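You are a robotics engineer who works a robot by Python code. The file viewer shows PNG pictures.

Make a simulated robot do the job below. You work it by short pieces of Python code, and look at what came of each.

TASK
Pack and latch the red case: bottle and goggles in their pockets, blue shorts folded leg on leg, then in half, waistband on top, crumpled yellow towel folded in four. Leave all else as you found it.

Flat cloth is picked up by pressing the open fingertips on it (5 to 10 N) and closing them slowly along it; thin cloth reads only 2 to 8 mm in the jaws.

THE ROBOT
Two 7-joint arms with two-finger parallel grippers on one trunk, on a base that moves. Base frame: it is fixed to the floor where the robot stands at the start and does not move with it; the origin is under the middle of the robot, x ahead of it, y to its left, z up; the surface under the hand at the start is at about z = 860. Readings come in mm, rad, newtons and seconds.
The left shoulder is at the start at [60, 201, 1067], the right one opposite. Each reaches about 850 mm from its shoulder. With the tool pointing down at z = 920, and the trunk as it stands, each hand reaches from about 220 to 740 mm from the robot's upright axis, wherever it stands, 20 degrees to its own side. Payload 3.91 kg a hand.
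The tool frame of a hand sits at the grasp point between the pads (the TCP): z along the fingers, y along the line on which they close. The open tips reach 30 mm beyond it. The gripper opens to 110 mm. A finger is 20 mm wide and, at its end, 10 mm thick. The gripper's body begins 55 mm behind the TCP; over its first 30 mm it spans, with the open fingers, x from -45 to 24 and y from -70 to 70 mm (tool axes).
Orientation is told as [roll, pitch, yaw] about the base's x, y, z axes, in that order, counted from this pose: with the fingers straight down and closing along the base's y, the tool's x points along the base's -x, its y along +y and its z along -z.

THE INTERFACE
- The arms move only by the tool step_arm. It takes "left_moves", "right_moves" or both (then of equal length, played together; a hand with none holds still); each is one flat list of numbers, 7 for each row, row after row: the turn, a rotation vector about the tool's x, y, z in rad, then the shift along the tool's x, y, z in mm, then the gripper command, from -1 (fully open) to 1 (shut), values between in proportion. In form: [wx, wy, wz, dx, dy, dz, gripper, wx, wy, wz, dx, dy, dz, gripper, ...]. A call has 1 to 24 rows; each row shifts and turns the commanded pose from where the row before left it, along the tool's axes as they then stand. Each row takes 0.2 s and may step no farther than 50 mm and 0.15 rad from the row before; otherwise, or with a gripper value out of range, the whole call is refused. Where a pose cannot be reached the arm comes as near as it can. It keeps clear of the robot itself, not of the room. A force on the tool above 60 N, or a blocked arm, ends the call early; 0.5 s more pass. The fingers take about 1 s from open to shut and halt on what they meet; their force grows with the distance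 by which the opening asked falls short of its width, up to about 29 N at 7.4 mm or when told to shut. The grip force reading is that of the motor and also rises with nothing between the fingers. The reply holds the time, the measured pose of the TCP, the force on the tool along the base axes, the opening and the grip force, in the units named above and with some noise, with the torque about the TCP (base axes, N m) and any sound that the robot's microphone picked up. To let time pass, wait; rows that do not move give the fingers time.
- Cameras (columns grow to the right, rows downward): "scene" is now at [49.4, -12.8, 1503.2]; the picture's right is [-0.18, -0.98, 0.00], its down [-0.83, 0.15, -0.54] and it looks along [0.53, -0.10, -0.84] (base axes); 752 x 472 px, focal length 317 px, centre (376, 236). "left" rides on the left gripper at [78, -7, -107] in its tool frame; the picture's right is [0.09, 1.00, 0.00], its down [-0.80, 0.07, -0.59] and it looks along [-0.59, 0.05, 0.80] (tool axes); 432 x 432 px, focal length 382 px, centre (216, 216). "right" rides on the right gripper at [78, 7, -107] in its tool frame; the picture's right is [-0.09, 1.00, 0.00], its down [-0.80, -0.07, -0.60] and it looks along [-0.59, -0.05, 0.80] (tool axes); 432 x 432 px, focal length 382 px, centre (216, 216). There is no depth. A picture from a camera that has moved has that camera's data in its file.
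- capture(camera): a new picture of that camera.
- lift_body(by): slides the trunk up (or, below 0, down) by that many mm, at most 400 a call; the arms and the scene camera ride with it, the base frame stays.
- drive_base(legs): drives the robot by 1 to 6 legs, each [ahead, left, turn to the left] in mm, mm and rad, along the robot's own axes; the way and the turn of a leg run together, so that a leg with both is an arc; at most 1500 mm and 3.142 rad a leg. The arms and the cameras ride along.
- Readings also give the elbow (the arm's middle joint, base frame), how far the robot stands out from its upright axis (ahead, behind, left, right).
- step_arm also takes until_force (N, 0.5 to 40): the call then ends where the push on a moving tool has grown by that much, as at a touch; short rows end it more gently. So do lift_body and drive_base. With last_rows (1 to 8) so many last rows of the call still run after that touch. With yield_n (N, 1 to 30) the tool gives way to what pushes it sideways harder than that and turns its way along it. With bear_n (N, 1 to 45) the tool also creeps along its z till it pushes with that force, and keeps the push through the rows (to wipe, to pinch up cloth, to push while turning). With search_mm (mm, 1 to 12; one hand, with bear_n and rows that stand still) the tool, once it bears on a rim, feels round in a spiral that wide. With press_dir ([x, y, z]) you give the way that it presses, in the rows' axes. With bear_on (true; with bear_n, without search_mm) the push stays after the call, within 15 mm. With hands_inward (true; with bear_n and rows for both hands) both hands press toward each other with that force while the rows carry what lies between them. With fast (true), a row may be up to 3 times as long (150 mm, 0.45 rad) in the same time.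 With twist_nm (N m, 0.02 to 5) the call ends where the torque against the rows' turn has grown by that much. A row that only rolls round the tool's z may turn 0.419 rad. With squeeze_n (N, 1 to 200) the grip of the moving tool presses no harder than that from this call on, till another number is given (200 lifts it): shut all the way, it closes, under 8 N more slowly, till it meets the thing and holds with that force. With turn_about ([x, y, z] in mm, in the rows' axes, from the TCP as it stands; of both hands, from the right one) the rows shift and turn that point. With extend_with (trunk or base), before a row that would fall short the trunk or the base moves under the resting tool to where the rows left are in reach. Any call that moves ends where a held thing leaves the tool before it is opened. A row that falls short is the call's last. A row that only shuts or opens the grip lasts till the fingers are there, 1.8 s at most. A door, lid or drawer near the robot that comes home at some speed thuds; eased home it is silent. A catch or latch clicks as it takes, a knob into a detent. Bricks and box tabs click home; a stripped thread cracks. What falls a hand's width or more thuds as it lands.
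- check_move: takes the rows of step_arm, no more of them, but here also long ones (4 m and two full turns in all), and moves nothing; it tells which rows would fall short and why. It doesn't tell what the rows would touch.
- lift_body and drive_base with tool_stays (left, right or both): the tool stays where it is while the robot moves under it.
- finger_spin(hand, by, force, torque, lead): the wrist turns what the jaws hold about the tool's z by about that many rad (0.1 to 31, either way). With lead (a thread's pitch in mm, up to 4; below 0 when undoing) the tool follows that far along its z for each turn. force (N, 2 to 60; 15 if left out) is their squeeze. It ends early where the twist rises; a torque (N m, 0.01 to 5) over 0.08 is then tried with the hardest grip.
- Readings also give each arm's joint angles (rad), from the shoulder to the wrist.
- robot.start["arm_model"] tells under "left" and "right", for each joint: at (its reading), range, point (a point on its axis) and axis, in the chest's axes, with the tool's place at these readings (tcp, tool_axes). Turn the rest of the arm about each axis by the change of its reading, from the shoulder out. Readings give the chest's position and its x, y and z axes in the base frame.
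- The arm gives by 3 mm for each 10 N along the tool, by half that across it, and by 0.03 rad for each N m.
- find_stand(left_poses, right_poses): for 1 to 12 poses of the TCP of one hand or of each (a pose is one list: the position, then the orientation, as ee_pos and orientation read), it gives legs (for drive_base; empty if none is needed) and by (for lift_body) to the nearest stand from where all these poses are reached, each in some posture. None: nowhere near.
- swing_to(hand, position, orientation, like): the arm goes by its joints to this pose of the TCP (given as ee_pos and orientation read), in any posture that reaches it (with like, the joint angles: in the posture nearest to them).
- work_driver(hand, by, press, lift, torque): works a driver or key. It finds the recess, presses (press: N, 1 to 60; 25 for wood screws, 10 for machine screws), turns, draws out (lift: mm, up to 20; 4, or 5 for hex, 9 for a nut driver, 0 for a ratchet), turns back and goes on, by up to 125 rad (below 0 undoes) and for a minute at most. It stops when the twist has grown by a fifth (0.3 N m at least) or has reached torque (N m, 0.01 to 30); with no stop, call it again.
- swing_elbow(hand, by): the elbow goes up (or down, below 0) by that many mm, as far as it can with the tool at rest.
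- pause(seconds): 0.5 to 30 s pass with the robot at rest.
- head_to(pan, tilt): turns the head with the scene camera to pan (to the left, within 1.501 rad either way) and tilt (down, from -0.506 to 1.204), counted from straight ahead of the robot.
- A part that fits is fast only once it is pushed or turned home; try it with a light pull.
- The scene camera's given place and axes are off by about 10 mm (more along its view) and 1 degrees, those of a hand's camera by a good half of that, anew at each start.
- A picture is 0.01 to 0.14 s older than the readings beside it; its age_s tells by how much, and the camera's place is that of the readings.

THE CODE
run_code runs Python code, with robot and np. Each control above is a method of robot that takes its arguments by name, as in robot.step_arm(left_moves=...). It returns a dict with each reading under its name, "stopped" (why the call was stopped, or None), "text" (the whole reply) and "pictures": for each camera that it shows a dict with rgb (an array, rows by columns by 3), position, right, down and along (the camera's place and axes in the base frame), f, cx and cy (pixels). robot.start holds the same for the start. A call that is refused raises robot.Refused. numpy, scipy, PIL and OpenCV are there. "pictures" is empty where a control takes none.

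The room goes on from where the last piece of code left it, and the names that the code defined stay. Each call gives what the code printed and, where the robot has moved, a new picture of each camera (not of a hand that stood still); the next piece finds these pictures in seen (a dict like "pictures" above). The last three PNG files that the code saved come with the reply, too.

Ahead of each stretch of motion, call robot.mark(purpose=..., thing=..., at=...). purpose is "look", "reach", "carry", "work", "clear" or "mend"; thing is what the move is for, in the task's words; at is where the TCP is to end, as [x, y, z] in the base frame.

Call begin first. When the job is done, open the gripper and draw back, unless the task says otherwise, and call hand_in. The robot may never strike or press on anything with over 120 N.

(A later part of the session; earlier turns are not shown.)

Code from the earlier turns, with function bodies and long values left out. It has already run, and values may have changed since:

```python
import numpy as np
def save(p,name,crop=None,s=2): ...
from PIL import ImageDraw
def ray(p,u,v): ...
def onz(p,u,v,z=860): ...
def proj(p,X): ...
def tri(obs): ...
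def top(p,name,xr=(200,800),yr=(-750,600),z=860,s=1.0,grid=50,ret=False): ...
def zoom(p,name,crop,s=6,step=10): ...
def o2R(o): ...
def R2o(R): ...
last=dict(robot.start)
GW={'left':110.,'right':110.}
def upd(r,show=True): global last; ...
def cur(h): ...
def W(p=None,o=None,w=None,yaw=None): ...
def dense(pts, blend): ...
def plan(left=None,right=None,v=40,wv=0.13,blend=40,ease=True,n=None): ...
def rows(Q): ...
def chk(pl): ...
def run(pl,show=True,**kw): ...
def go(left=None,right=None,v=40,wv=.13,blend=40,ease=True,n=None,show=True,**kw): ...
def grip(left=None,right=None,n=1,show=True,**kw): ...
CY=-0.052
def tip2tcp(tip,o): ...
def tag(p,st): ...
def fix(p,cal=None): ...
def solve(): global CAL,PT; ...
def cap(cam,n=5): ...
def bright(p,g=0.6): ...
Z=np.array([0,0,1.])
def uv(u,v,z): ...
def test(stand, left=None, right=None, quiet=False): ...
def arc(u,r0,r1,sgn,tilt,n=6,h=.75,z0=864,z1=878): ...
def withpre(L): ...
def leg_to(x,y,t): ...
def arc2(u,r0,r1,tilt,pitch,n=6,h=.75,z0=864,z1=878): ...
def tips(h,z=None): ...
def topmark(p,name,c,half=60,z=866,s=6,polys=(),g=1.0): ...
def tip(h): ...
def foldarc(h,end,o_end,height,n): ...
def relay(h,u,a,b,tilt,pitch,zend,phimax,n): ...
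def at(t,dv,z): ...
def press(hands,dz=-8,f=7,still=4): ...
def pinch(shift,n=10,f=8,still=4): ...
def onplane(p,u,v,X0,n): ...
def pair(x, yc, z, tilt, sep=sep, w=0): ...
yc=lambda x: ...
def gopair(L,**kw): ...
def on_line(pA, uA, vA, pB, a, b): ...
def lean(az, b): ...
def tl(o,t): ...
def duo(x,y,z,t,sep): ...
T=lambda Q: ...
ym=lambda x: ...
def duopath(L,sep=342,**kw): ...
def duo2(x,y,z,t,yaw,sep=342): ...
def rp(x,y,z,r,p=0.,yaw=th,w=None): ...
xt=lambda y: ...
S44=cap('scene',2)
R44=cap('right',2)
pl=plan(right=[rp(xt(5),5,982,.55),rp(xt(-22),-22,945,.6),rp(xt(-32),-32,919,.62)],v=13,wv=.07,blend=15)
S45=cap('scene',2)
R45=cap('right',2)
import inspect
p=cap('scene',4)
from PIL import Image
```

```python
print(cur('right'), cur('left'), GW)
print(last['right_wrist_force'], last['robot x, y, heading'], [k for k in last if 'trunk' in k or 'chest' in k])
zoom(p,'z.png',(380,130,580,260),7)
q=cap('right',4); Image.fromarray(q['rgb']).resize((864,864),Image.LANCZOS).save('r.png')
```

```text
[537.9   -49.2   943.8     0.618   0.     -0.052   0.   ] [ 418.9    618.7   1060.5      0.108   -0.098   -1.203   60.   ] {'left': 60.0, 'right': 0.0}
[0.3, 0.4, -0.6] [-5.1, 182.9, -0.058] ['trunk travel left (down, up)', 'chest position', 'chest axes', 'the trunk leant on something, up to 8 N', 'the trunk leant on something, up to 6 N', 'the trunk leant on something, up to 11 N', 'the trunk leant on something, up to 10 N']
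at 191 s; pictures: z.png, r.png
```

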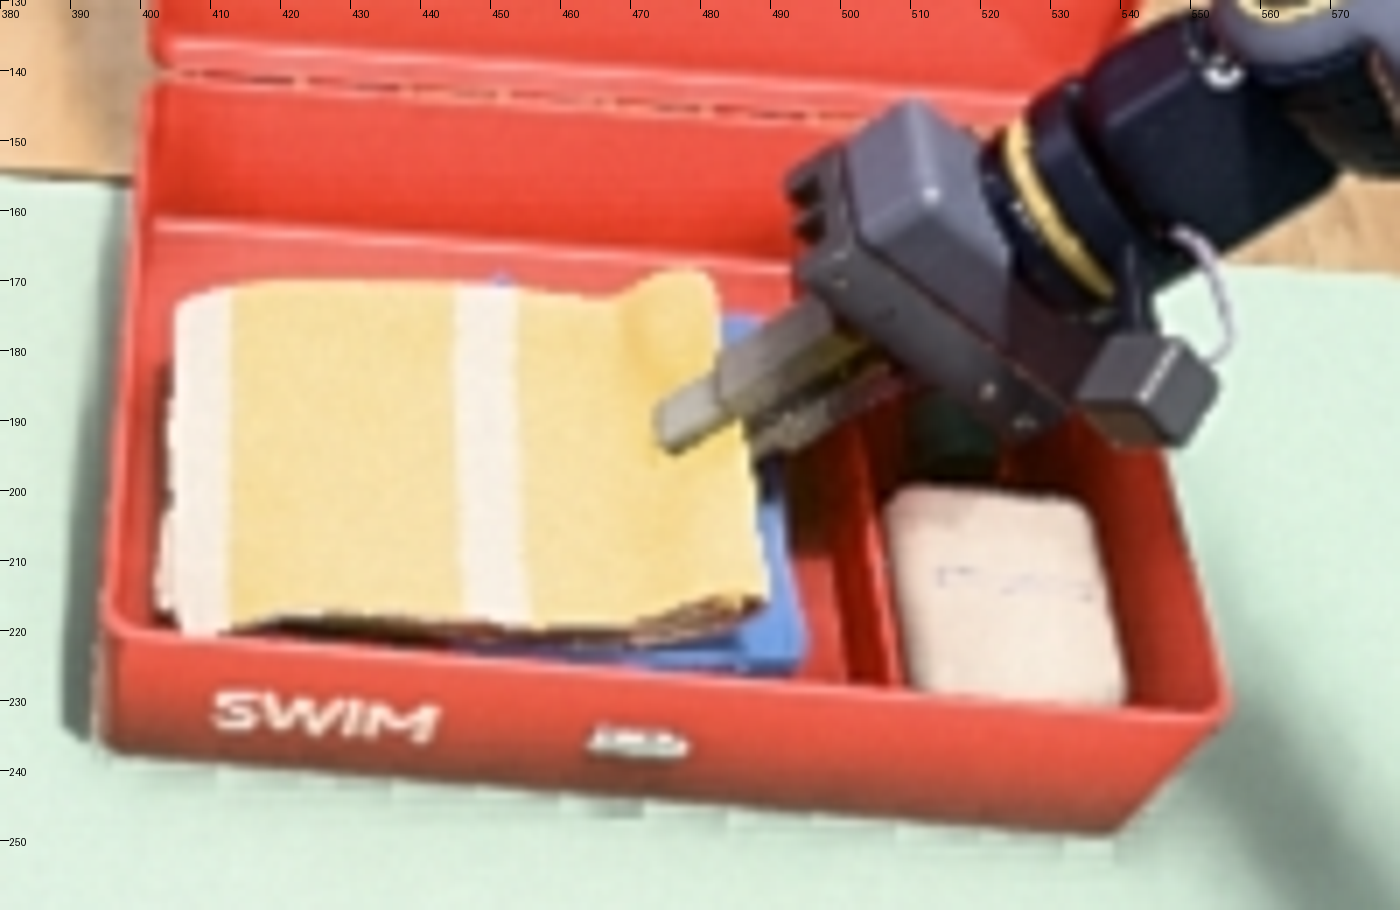

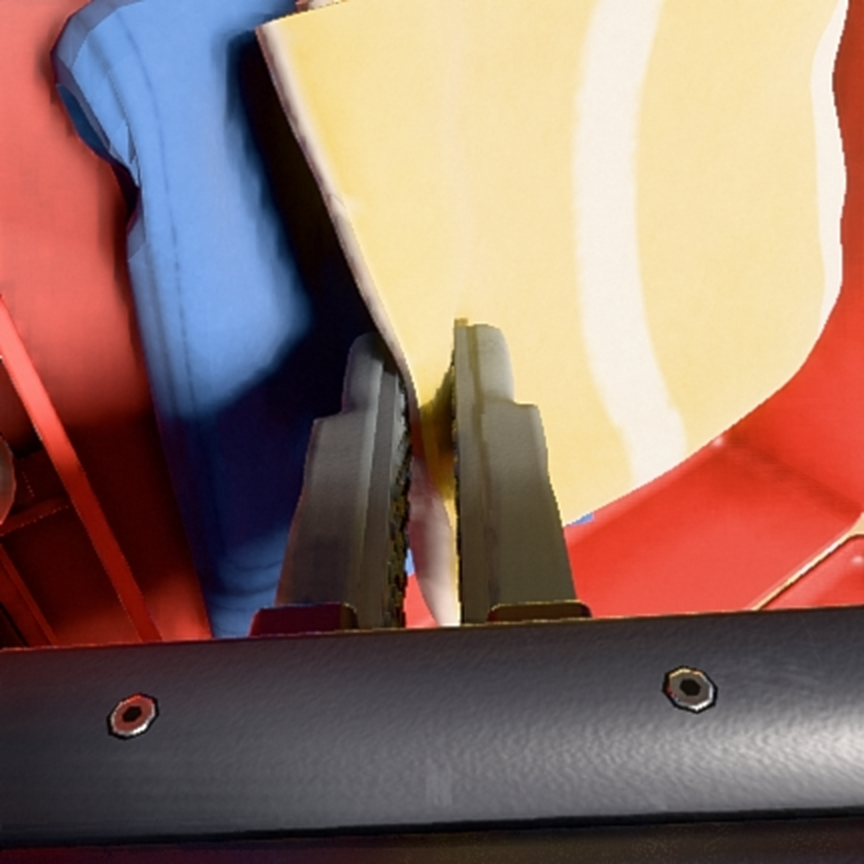

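```python
print(last['trunk travel left (down, up)'], last['chest position'], last['right_joint_angles'] if 'right_joint_angles' in last else [k for k in last if 'right' in k])
Uc=np.array([np.cos(CY),np.sin(CY),0]);Vc=np.array([-np.sin(CY),np.cos(CY),0])
H=np.array([691.5,-21,942.])
def lidpt(phi,r,n=0,v=0):
    return H+r*(-np.cos(phi)*Uc+np.sin(phi)*Z)+n*(np.sin(phi)*Uc+np.cos(phi)*Z)+v*Vc
for sg in (-1,1):
  for a0,a1 in ((0.6,0.95),(0.75,0.95),(0.75,0.75)):
    L=[((520,-95,1000),(0.618,0,CY),32)]
    yaw=CY+sg*np.pi/2
    L.append(((600,-40,1200),(-sg*a0,0,yaw),50))
    for f in np.linspace(0,1,7):
        phi=np.radians(102-98*f);a=a0+(a1-a0)*f
        L.append((lidpt(phi,262,10),(-sg*a,0,yaw),40))
    print(sg,a0,a1);test(tuple(last['robot x, y, heading']),right=L)
zoom(p,'z.png',(390,10,600,160),6)
```

```text
[-510.0, 80.0] [-5.1, 186.8, 1066.3] ['right_ee_pos', 'right_orientation', 'right_wrist_force', 'right_moment', 'right_grip_width', 'right_grasp_force', 'right_joint angles', 'right_elbow', "right joints allow a turn about the tool's z of", 'right_mean force', 'right_still pressing with']
-1 0.6 0.95
(-5.1, 182.9, -0.058) right hand would fall short: row 3 (row 3: joint 4 at its end (1 is at the shoulder); short by 20.0 mm and 0.0 rad; another posture of the arm reaches the last pose; with extend_with the robot looks for a place from which the rows are in reach)
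-1 0.75 0.95
(-5.1, 182.9, -0.058) every row is in reach
-1 0.75 0.75
(-5.1, 182.9, -0.058) every row is in reach
1 0.6 0.95
(-5.1, 182.9, -0.058) right hand would fall short: row 3 (row 3: joint 4 at its end (1 is at the shoulder); short by 20.0 mm and 0.0 rad; another posture of the arm reaches the last pose; with extend_with the robot looks for a place from which the rows are in reach)
1 0.75 0.95
(-5.1, 182.9, -0.058) every row is in reach
1 0.75 0.75
(-5.1, 182.9, -0.058) every row is in reach
at 191 s; pictures: scene, z.png
```

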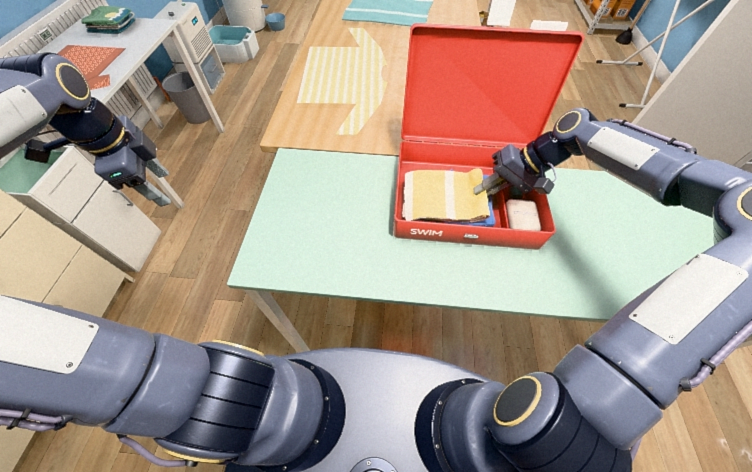

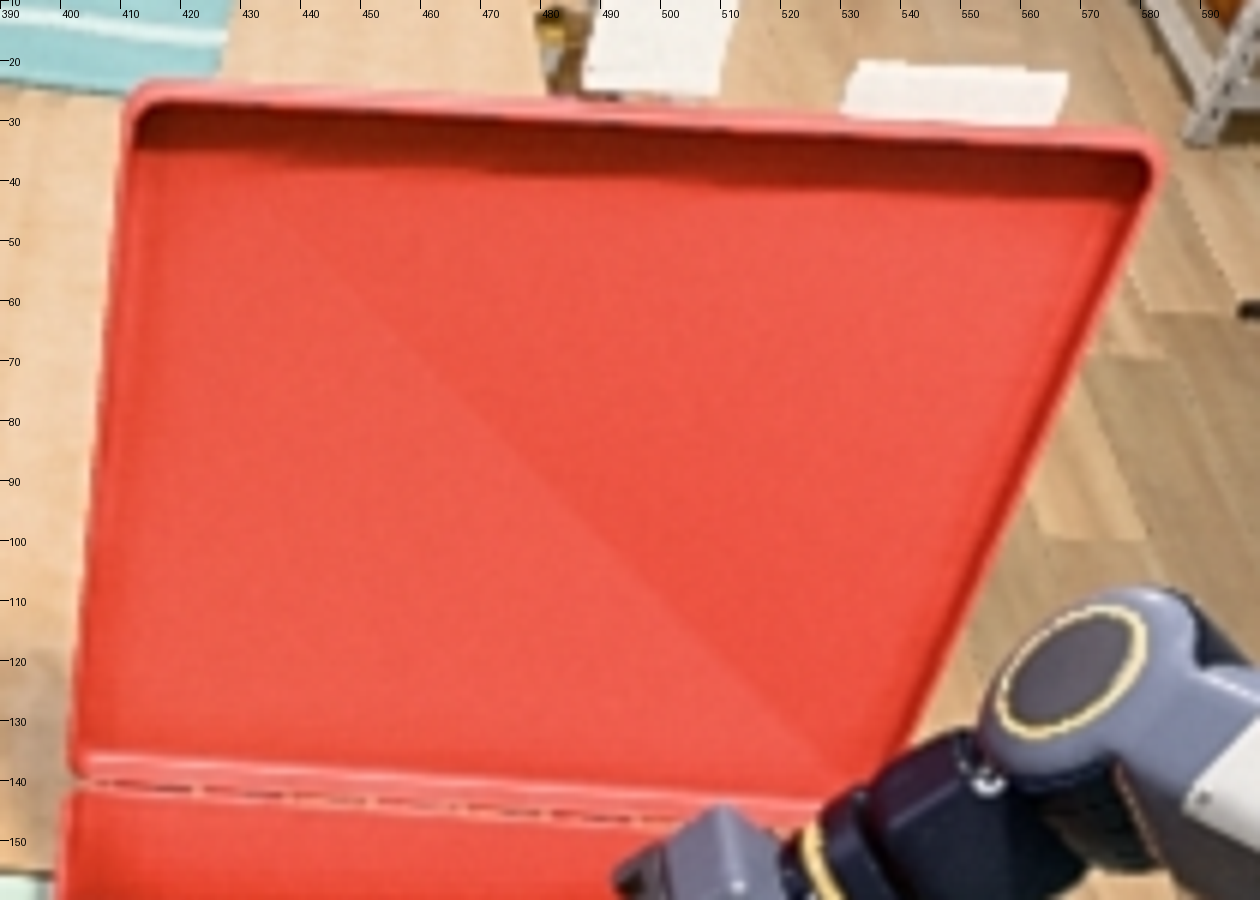

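```python
c=cur('right');p0=c[:3];zt=o2R(c[3:6])[:,2]
robot.mark(purpose='clear',thing='yellow towel',at=[565.,-85.,1090.])
go(right=[W(p0-2*zt,w=32)],n=4,ease=False)
p1=p0-2*zt+np.array([-1.5,-30,12]);p2=p1+np.array([-1,-18,40])
pl=plan(right=[W(p1,w=32),W(p2,w=36),W((565,-85,1090),(0.68,0,-0.7),w=50)],v=32,blend=18)
chk(pl);run(pl)
p=cap('scene',5);zoom(p,'z.png',(380,130,580,260),7)
q=cap('right',4); Image.fromarray(q['rgb']).resize((864,864),Image.LANCZOS).save('r.png')
```

```text
t 193.4 stopped: None
  left [418.9, 618.7, 1060.5] [0.108, -0.098, -1.203] F [-0.1, 0.0, -0.2] w 59.9 gf 0.1
  right [538.0, -50.6, 944.9] [0.623, -0.004, -0.052] F [0.2, 0.0, -0.3] w 31.9 gf 0.1
  >> right joints allow a turn about the tool's z of: [3.491, -3.491] | stops so far: 1
rows 9 every row is in reach
t 195.6 stopped: None
  left [418.9, 618.8, 1060.5] [0.106, -0.098, -1.202] F [-0.3, 0.2, -0.2] w 59.9 gf 0.1
  right [565.4, -83.4, 1091.1] [0.675, 0.0, -0.7] F [0.4, 0.5, -1.1] w 50.2 gf 0.0
  >> right joints allow a turn about the tool's z of: [2.793, -4.189] | stops so far: 1
at 196 s; pictures: scene, right, z.png, r.png
```

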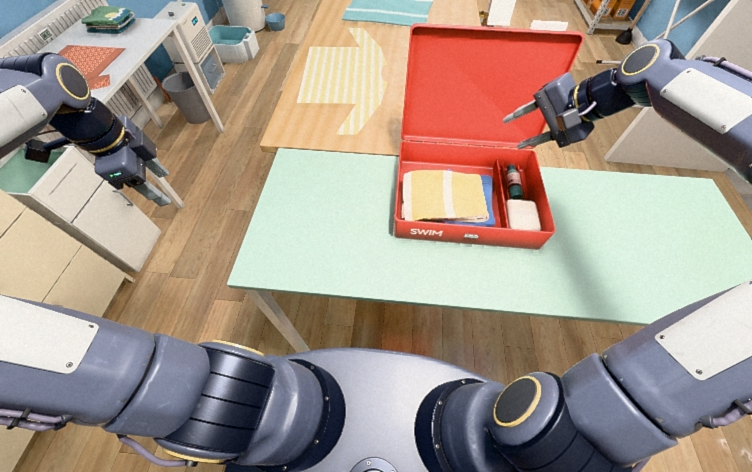

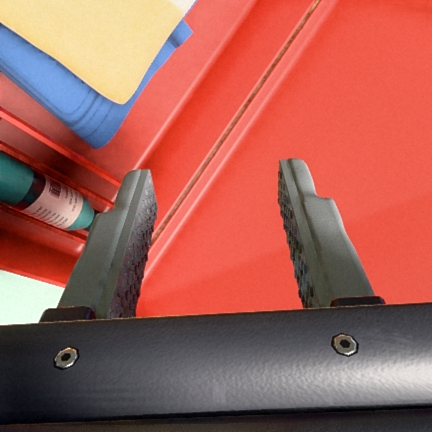

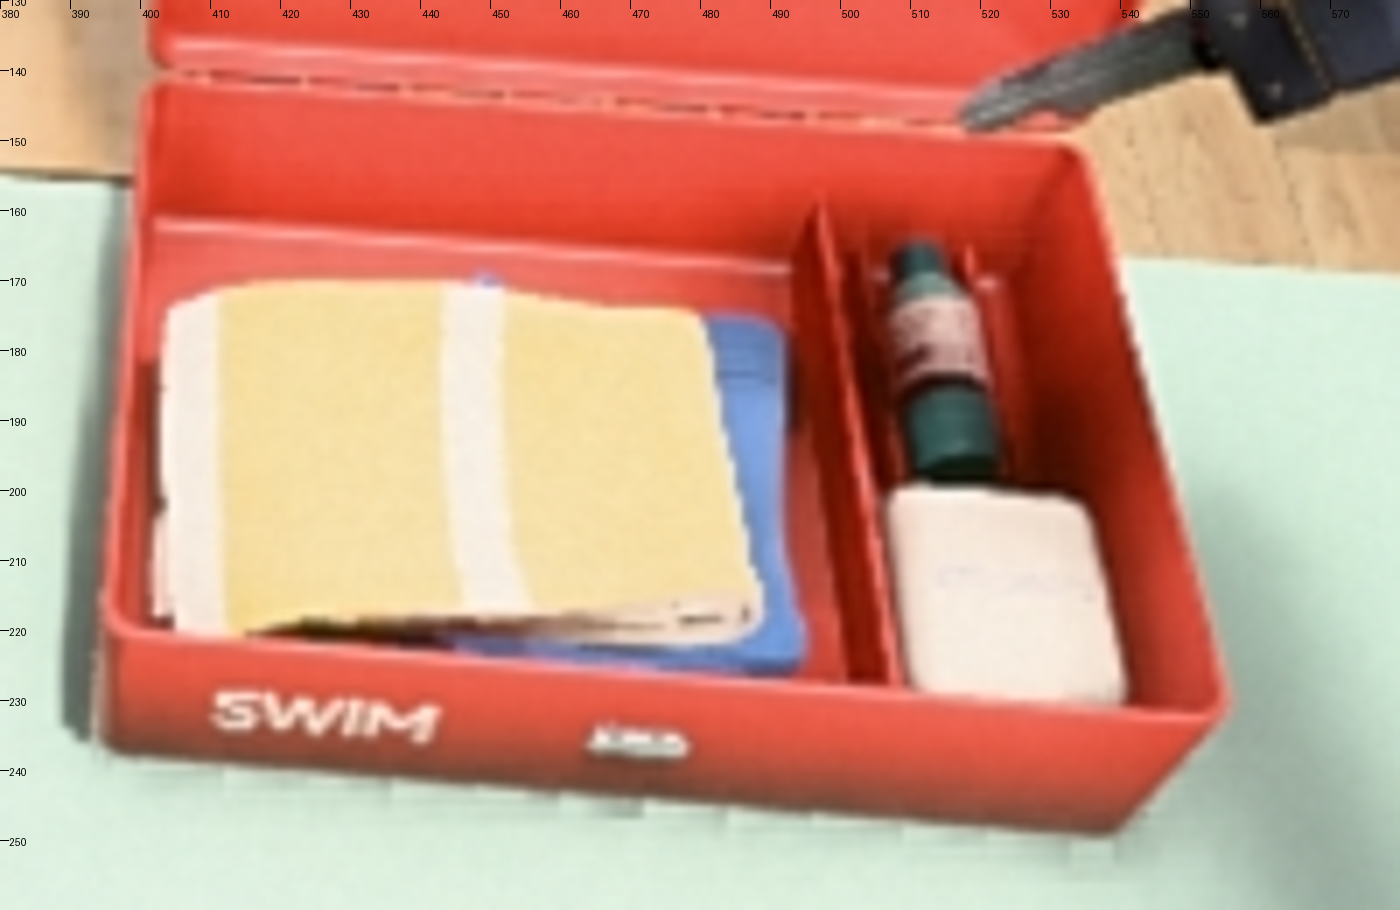

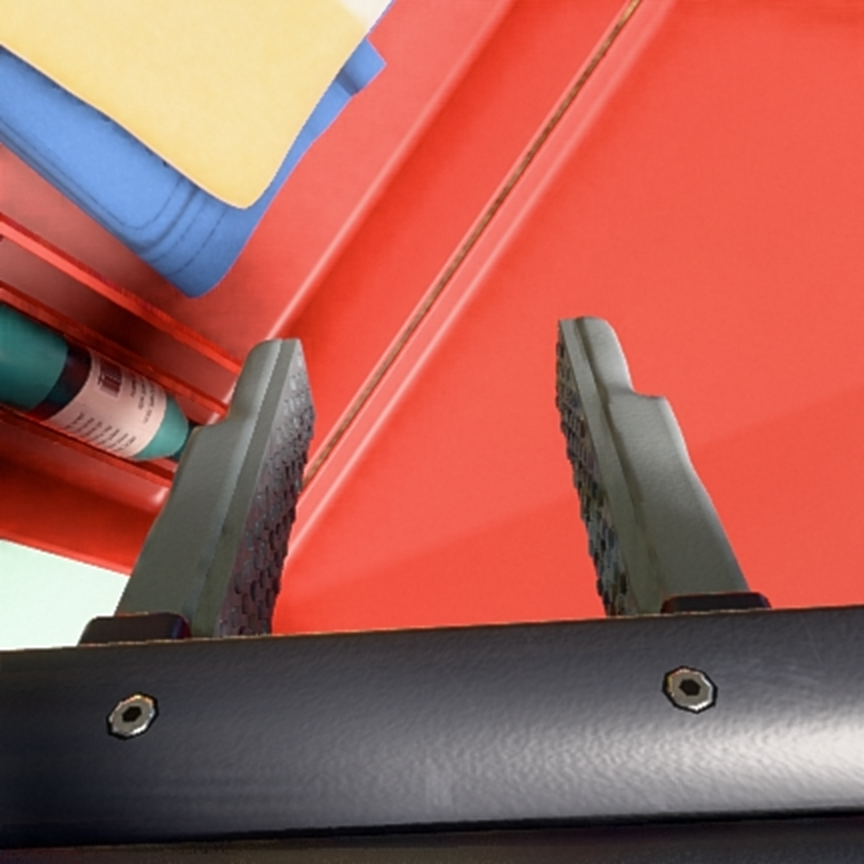

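```python
print('towel corner',tri([(p,480.3,175),(q,247/2,205/2)]))
print('shorts corner',tri([(p,491,176),(q,197/2,295/2)]))
print('pleat',tri([(p,449.5,169.5),(q,378/2,55/2)]))
def plane_of(p,a,b):
    o,d1=ray(p,*a);_,d2=ray(p,*b);n=np.cross(d1,d2);n/=np.linalg.norm(n);return np.array(o),n
def line2(pl1,pl2,ys):
    out=[]
    for y in ys:
        A=np.array([pl1[1],pl2[1],[0,1,0]]);b=[pl1[1]@pl1[0],pl2[1]@pl2[0],y];out.append(np.linalg.solve(A,b))
    return np.round(out,1)
s1=plane_of(p,(380+175/7,130+74/7),(380+940/7,130+124/7))
s2=plane_of(q,(636/2,2/2),(305/2,478/2))
print('hinge gap',line2(s1,s2,[140,-20,-180]))
top(p,'t.png',xr=(380,780),yr=(-260,240),z=900,s=2.5,grid=50)
for nm,(u,v) in dict(FL=(396,219),FR=(555,232),BL=(401,142),BR=(535,150.5)).items():
    print(nm,[np.round(onz(p,u,v,z),1) for z in (935,942,950)])
p_s1=p;q_1=q
```

```text
towel corner (array([608.972, -51.018, 912.888]), [array([ 0., -0.]), array([-0.1,  0. ])])
shorts corner (array([624.878, -88.663, 891.909]), [array([0.7, 0.7]), array([ 3.2, -0.5])])
pleat (array([622.663,  25.353, 913.133]), [array([0.2, 0.3]), array([1.3, 0.3])])
hinge gap [[ 699.8  140.   936.7]
 [ 685.7  -20.   942.7]
 [ 671.7 -180.   948.6]]
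FL [array([444.6, 162.4, 935. ]), array([439.5, 162.7, 942. ]), array([433.6, 163.2, 950. ])]
FR [array([ 427. , -180.9,  935. ]), array([ 422.1, -176.2,  942. ]), array([ 416.5, -171. ,  950. ])]
BL [array([695.7, 151.7, 935. ]), array([687.5, 152.2, 942. ]), array([678.2, 152.7, 950. ])]
BR [array([ 681.6, -195.7,  935. ]), array([ 673.6, -190.9,  942. ]), array([ 664.4, -185.4,  950. ])]
at 196 s; pictures: t.png
```

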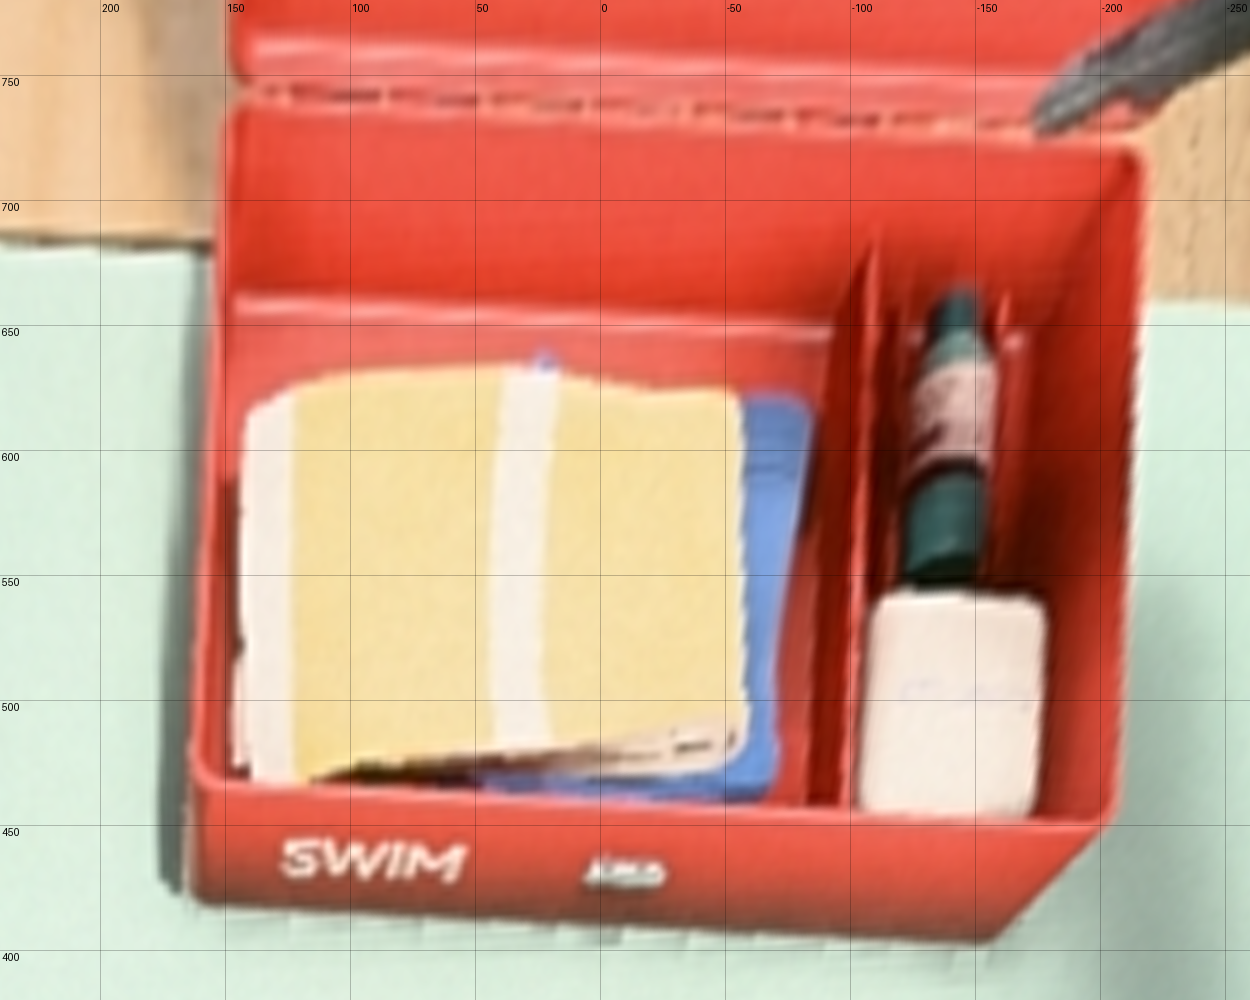

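```python
H=np.array([686.5,-21,941.])
def lidphi(p,u,v,L=257):
    o,d=ray(p,u,v);o=np.array(o)
    a=np.array([(o-H)@Uc,(o-H)@Z]);b=np.array([d@Uc,d@Z])
    A=b@b;B=2*a@b;C=a@a-L*L;disc=B*B-4*A*C
    if disc<0: 
        s=-B/2/A;X=o+s*d;return 'miss',np.linalg.norm(a+s*b),X
    out=[]
    for s in ((-B-np.sqrt(disc))/2/A,(-B+np.sqrt(disc))/2/A):
        X=o+s*d;out.append((round(np.degrees(np.arctan2((X-H)@Z,-(X-H)@Uc)),1),np.round(X,1),round((X-H)@Vc,1)))
    return out
for uv in ((413,26),(495,30.3),(582,36)): print(lidphi(p,*uv))
# model overlay
def overlay(p,name,phi,L=257,t=20,crop=None,s=5,hw=174):
    im=Image.fromarray(p['rgb']);crop=crop or (0,0,im.width,im.height);im=im.crop(crop);im=im.resize((im.width*s,im.height*s),Image.BICUBIC);D=ImageDraw.Draw(im)
    for n,col in ((0,(0,0,255)),(t,(0,160,0))):
        for a,b in (((0,-hw),(L,-hw)),((L,-hw),(L,hw)),((L,hw),(0,hw)),((0,hw),(0,-hw))):
            P=np.array([lidpt(phi,a[0]+(b[0]-a[0])*f,n,a[1]+(b[1]-a[1])*f) for f in np.linspace(0,1,40)])
            ok=(P-p['position'])@p['along']>20
            uv=(proj(p,P[ok])-crop[:2])*s
            if len(uv)>1: D.line([tuple(x) for x in uv],fill=col)
    im.save(name)
overlay(p,'z.png',np.radians(104),crop=(390,10,600,160),s=6)
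```

```text
[(np.float64(99.9), array([ 739.6,  146.6, 1194.1]), np.float64(170.1)), (np.float64(126.9), array([ 849.5,  139.4, 1146.4]), np.float64(168.7))]
[(np.float64(100.2), array([ 732.2,  -17.3, 1194. ]), np.float64(6.0)), (np.float64(126.7), array([ 838.7,  -49.3, 1147.2]), np.float64(-20.3))]
[(np.float64(98.7), array([ 717. , -184.5, 1195. ]), np.float64(-161.7)), (np.float64(128.4), array([ 834.4, -249.1, 1142.5]), np.float64(-220.1))]
at 196 s; pictures: z.png
```

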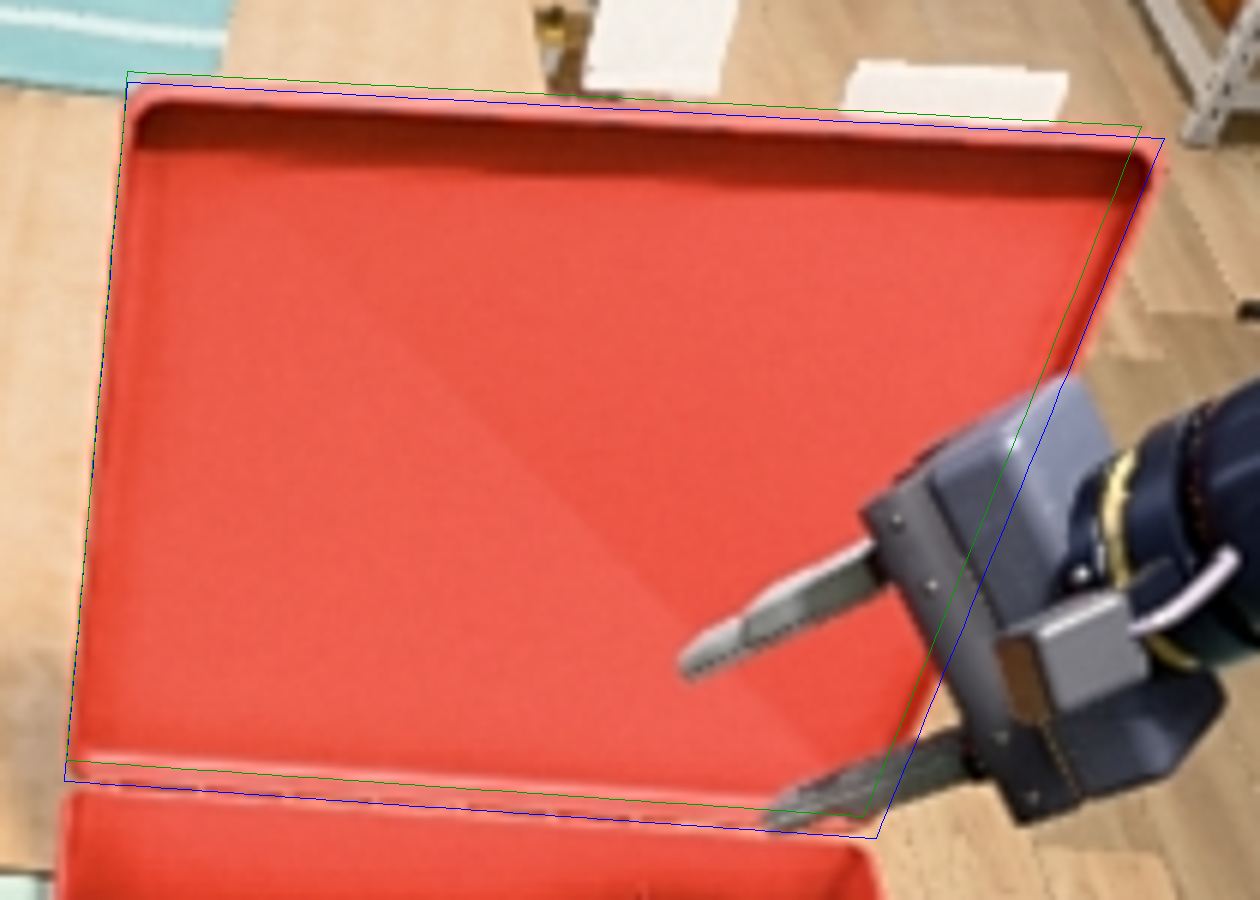

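```python
YL=CY-np.pi/2
def dc(a): return np.sin(a)*Uc-np.cos(a)*Z, np.cos(a)*Uc+np.sin(a)*Z
a0=0.78;d,c=dc(a0)
O=lidpt(np.radians(104),257,20)
hook=O-19*c-8*d;pre=hook-62*d
print(hook,pre)
robot.mark(purpose='reach',thing="red case's lid",at=[float(x) for x in hook])
pl=plan(right=[W((640,-45,1200),(0.74,0,-1.3),w=54),W(pre,(a0,0,YL),w=56)],v=40,blend=50)
chk(pl);run(pl)
p=cap('scene',5);overlay(p,'z.png',np.radians(104),crop=(390,0,640,160),s=5)
q=cap('right',5);overlay(q,'r.png',np.radians(104),s=2)
```

```text
[ 748.862  -24.246 1177.853] [ 705.317  -21.979 1221.929]
rows 9 every row is in reach
t 197.8 stopped: None
  left [418.7, 619.1, 1060.5] [0.108, -0.099, -1.203] F [-0.1, 0.2, -0.4] w 59.9 gf 0.1
  right [704.7, -22.6, 1220.5] [0.775, 0.005, -1.625] F [-3.0, 0.7, -3.0] w 55.6 gf 0.0
  >> right joints allow a turn about the tool's z of: [1.222, -4.887] | stops so far: 1
at 198 s; pictures: scene, right, z.png, r.png
```

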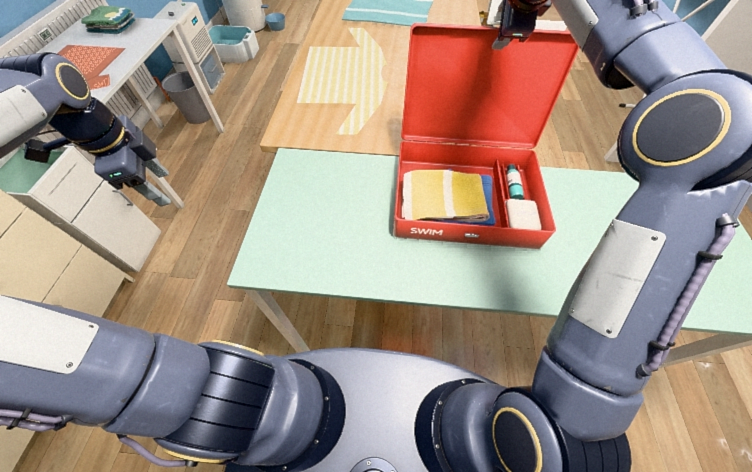

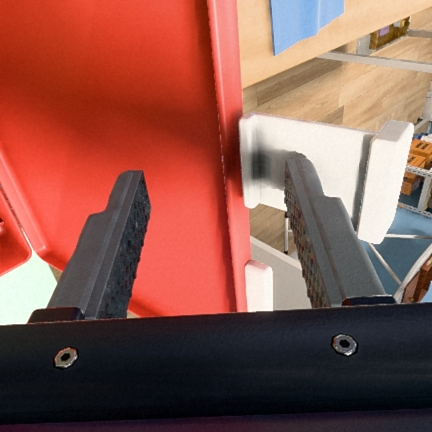

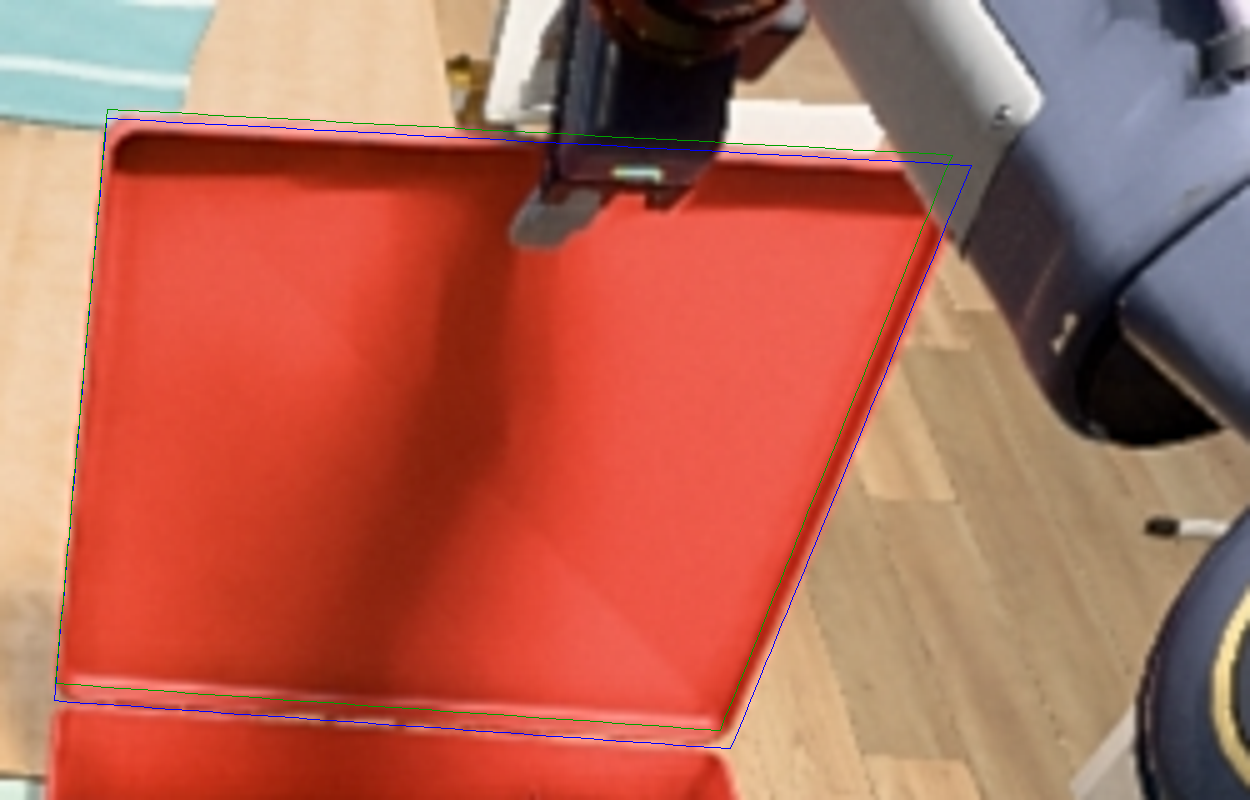

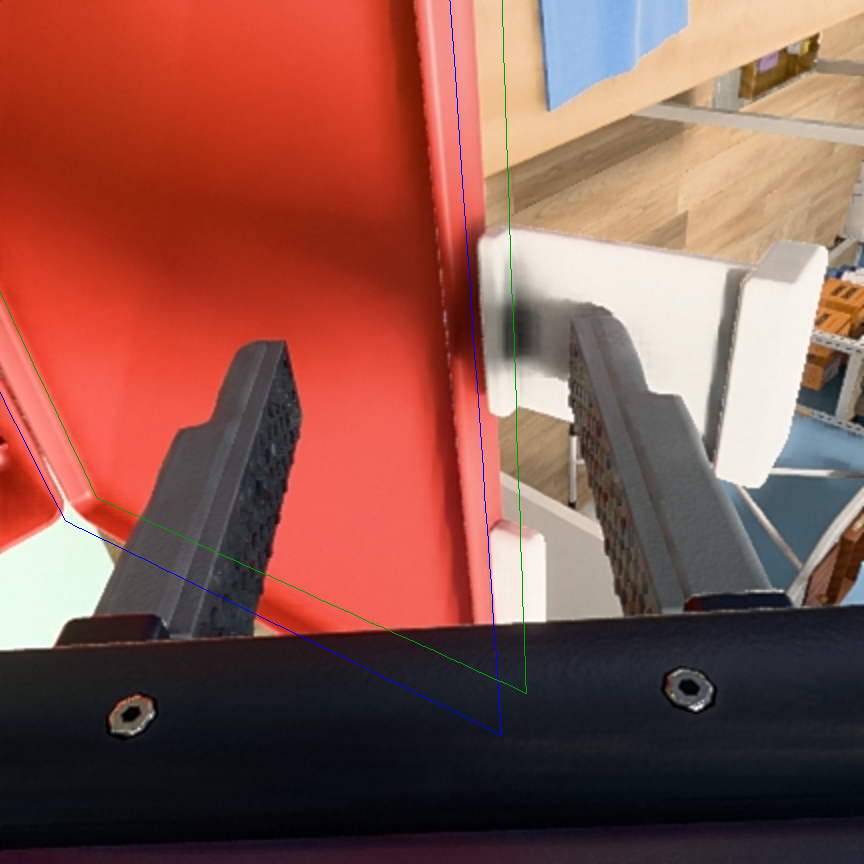

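```python
r=robot.capture(camera='right');print(r['text'][:900])
p_s2=p;q_2=q
zoom(q,'r.png',(200,90,432,330),5,20)
zoom(p_s1,'z.png',(470,0,590,50),12,10)
names=[(k,v.get('cam'),np.round(v['position']).tolist(),np.round(v['along'],2).tolist()) for k,v in list(globals().items()) if isinstance(v,dict) and 'rgb' in v and 'position' in v]
for n_ in names: print(n_)
```

```text
taken
('p', 'scene', [32.0, 193.0, 1501.0], [0.54, 0.02, -0.84])
('S0', 'scene', [39.0, -10.0, 1502.0], [0.54, -0.1, -0.84])
('L0', 'left', [343.0, 362.0, 1123.0], [0.6, 0.05, -0.8])
('R0', 'right', [363.0, 5.0, 1220.0], [0.59, -0.05, -0.8])
('S1', 'scene', [39.0, -11.0, 1502.0], [0.54, -0.1, -0.84])
('L1', 'left', [478.0, 285.0, 1056.0], [0.77, -0.25, -0.59])
('R1', 'right', [297.0, -428.0, 1226.0], [0.59, -0.09, -0.81])
('L2', 'left', [497.0, 277.0, 976.0], [0.77, -0.24, -0.59])
('L3', 'left', [490.0, -146.0, 1028.0], [0.81, 0.01, -0.59])
('S3', 'scene', [39.0, -13.0, 1502.0], [0.54, -0.1, -0.84])
('L4', 'left', [493.0, -144.0, 989.0], [0.81, 0.01, -0.59])
('L5', 'left', [467.0, -134.0, 1074.0], [0.81, 0.0, -0.59])
('S5', 'scene', [40.0, -13.0, 1503.0], [0.53, -0.1, -0.84])
('L6', 'left', [572.0, 406.0, 1074.0], [0.5, -0.34, -0.8])
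('S6', 'scene', [39.0, -11.0, 1502.0], [0.54, -0.1, -0.84])
('L7', 'left', [576.0, 407.0, 1011.0], [0.49, -0.34, -0.8])
('L8', 'left', [500.0, -62.0, 1087.0], [0.02, -0.61, -0.8])
('S8', 'scene', [39.0, -13.0, 1501.0], [0.54, -0.1, -0.84])
('L9', 'left', [502.0, -62.0, 1119.0], [0.01, -0.6, -0.8])
('S9', 'scene', [39.0, -13.0, 1501.0], [0.54, -0.1, -0.84])
('S10', 'scene', [64.0, -297.0, 1502.0], [0.54, -0.06, -0.84])
('L10', 'left', [481.0, -515.0, 1118.0], [-0.18, -0.57, -0.8])
('R10', 'right', [172.0, -800.0, 1225.0], [0.53, -0.27, -0.81])
('S11', 'scene', [64.0, -297.0, 1502.0], [0.54, -0.06, -0.84])
('L11', 'left', [515.0, -574.0, 998.0], [0.69, 0.01, -0.72])
('R11', 'right', [237.0, -634.0, 1010.0], [0.59, -0.09, -0.8])
('S12', 'scene', [1.0, -342.0, 1490.0], [0.01, -0.37, -0.93])
('L13', 'left', [516.0, -575.0, 999.0], [0.69, 0.01, -0.72])
('R13', 'right', [237.0, -636.0, 1010.0], [0.59, -0.09, -0.8])
('L14', 'left', [518.0, -557.0, 988.0], [0.69, 0.0, -0.73])
('R14', 'right', [238.0, -615.0, 999.0], [0.6, -0.09, -0.8])
('S15', 'scene', [44.0, -323.0, 1501.0], [0.54, -0.06, -0.84])
('L15', 'left', [531.0, -320.0, 986.0], [0.66, -0.37, -0.65])
('R15', 'right', [258.0, -230.0, 1001.0], [0.57, -0.36, -0.74])
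('S16', 'scene', [44.0, -323.0, 1501.0], [0.54, -0.06, -0.84])
('L16', 'left', [529.0, -332.0, 988.0], [0.67, -0.37, -0.65])
('R16', 'right', [256.0, -258.0, 1003.0], [0.57, -0.36, -0.74])
('L17', 'left', [528.0, -322.0, 999.0], [0.67, -0.26, -0.69])
('R17', 'right', [256.0, -246.0, 1012.0], [0.58, -0.24, -0.78])
('L18', 'left', [530.0, -293.0, 1038.0], [0.69, 0.01, -0.72])
('R18', 'right', [258.0, -198.0, 1051.0], [0.59, -0.01, -0.8])
('S19', 'scene', [44.0, -324.0, 1501.0], [0.54, -0.06, -0.84])
('L19', 'left', [481.0, -199.0, 1084.0], [0.01, -0.69, -0.72])
('R19', 'right', [456.0, -538.0, 1078.0], [0.09, 0.72, -0.68])
('L20', 'left', [480.0, -211.0, 989.0], [0.02, -0.69, -0.72])
('R20', 'right', [456.0, -534.0, 986.0], [0.1, 0.72, -0.68])
('L21', 'left', [480.0, -210.0, 1040.0], [0.01, -0.69, -0.72])
('R21', 'right', [456.0, -533.0, 1037.0], [0.1, 0.72, -0.69])
('S22', 'scene', [44.0, -324.0, 1501.0], [0.54, -0.06, -0.84])
('L22', 'left', [479.0, -211.0, 1235.0], [0.01, -0.69, -0.72])
('R22', 'right', [457.0, -534.0, 1231.0], [0.1, 0.72, -0.69])
('S23', 'scene', [35.0, 16.0, 1501.0], [0.54, 0.02, -0.84])
('S24', 'scene', [37.0, 16.0, 1501.0], [0.54, 0.02, -0.84])
('L24', 'left', [637.0, 163.0, 1139.0], [0.17, -0.7, -0.7])
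('R24', 'right', [615.0, -158.0, 1133.0], [0.24, 0.72, -0.66])
('S25', 'scene', [35.0, 16.0, 1500.0], [0.54, 0.02, -0.84])
('L25', 'left', [456.0, 173.0, 1011.0], [0.25, -0.7, -0.66])
('R25', 'right', [436.0, -149.0, 1005.0], [0.31, 0.71, -0.63])
('S26', 'scene', [35.0, 16.0, 1501.0], [0.54, 0.02, -0.84])
('L26', 'left', [333.0, 292.0, 1178.0], [0.59, -0.13, -0.8])
('R26', 'right', [372.0, -119.0, 1181.0], [0.41, 0.42, -0.81])
('S27', 'scene', [32.0, 193.0, 1501.0], [0.54, 0.02, -0.84])
('L27', 'left', [331.0, 468.0, 1178.0], [0.59, -0.13, -0.8])
('R27', 'right', [369.0, 57.0, 1181.0], [0.41, 0.42, -0.81])
('R28', 'right', [425.0, 110.0, 1067.0], [0.15, 0.63, -0.76])
('S28', 'scene', [33.0, 193.0, 1501.0], [0.54, 0.02, -0.84])
('R29', 'right', [432.0, 108.0, 997.0], [0.15, 0.64, -0.75])
('R30', 'right', [428.0, 108.0, 998.0], [0.15, 0.64, -0.75])
('S31', 'scene', [32.0, 193.0, 1501.0], [0.54, 0.02, -0.84])
('L31', 'left', [265.0, 617.0, 1101.0], [0.52, -0.79, -0.32])
('R31', 'right', [404.0, 130.0, 1350.0], [0.1, 0.9, -0.42])
('S32', 'scene', [32.0, 193.0, 1501.0], [0.54, 0.02, -0.84])
('L32', 'left', [265.0, 617.0, 1101.0], [0.52, -0.79, -0.32])
('R32', 'right', [404.0, 130.0, 1350.0], [0.1, 0.9, -0.42])
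('S33', 'scene', [33.0, 193.0, 1501.0], [0.54, 0.02, -0.84])
('L33', 'left', [492.0, 661.0, 1073.0], [-0.17, -0.96, -0.22])
('R33', 'right', [488.0, 172.0, 1406.0], [-0.56, 0.47, -0.68])
('S34', 'scene', [33.0, 193.0, 1501.0], [0.54, 0.02, -0.84])
('L34', 'left', [440.0, 519.0, 977.0], [0.05, -0.98, 0.17])
('S35', 'scene', [33.0, 193.0, 1502.0], [0.54, 0.02, -0.84])
('L35', 'left', [438.0, 459.0, 944.0], [0.05, -0.98, 0.17])
('S36', 'scene', [32.0, 193.0, 1502.0], [0.54, 0.02, -0.84])
('L36', 'left', [367.0, 619.0, 1302.0], [0.27, -0.69, -0.68])
('R36', 'right', [335.0, 103.0, 1302.0], [0.34, 0.65, -0.68])
('S37', 'scene', [34.0, 193.0, 1501.0], [0.54, 0.02, -0.84])
('L37', 'left', [618.0, 622.0, 1097.0], [0.09, -0.68, -0.73])
('R37', 'right', [582.0, 90.0, 1097.0], [0.16, 0.67, -0.73])
('S38', 'scene', [32.0, 194.0, 1501.0], [0.54, 0.02, -0.84])
('L38', 'left', [390.0, 650.0, 990.0], [0.41, -0.72, -0.55])
('R38', 'right', [329.0, 123.0, 988.0], [0.56, 0.61, -0.55])
('S39', 'scene', [32.0, 194.0, 1501.0], [0.54, 0.02, -0.84])
('L39', 'left', [366.0, 653.0, 982.0], [0.41, -0.72, -0.55])
('R39', 'right', [305.0, 126.0, 979.0], [0.56, 0.61, -0.55])
('S40', 'scene', [33.0, 195.0, 1502.0], [0.54, 0.02, -0.84])
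('L40', 'left', [374.0, 699.0, 1155.0], [0.37, -0.58, -0.73])
('R40', 'right', [397.0, 396.0, 1101.0], [0.58, -0.12, -0.8])
('R41', 'right', [399.0, 391.0, 1003.0], [0.59, -0.1, -0.8])
('L41', 'left', [373.0, 699.0, 1155.0], [0.37, -0.58, -0.73])
('S42', 'scene', [33.0, 194.0, 1501.0], [0.54, 0.02, -0.84])
('R42', 'right', [418.0, 243.0, 1280.0], [0.62, 0.07, -0.78])
('L42', 'left', [374.0, 699.0, 1155.0], [0.37, -0.58, -0.73])
('S43', 'scene', [33.0, 194.0, 1501.0], [0.54, 0.02, -0.84])
('R43', 'right', [469.0, 129.0, 1189.0], [0.59, 0.03, -0.8])
('S44', 'scene', [33.0, 193.0, 1500.0], [0.54, 0.02, -0.84])
('R44', 'right', [458.0, -9.0, 1138.0], [0.61, 0.31, -0.73])
('S45', 'scene', [33.0, 193.0, 1502.0], [0.54, 0.02, -0.84])
('R45', 'right', [453.0, -100.0, 1035.0], [0.61, 0.39, -0.69])
('q', 'right', [642.0, 62.0, 1303.0], [0.49, -0.62, -0.62])
('p_s1', 'scene', [32.0, 193.0, 1501.0], [0.54, 0.02, -0.84])
('q_1', 'right', [464.0, -76.0, 1179.0], [0.75, -0.03, -0.66])
('p_s2', 'scene', [32.0, 193.0, 1501.0], [0.54, 0.02, -0.84])
('q_2', 'right', [642.0, 62.0, 1303.0], [0.49, -0.62, -0.62])
at 198 s; pictures: r.png, z.png
```

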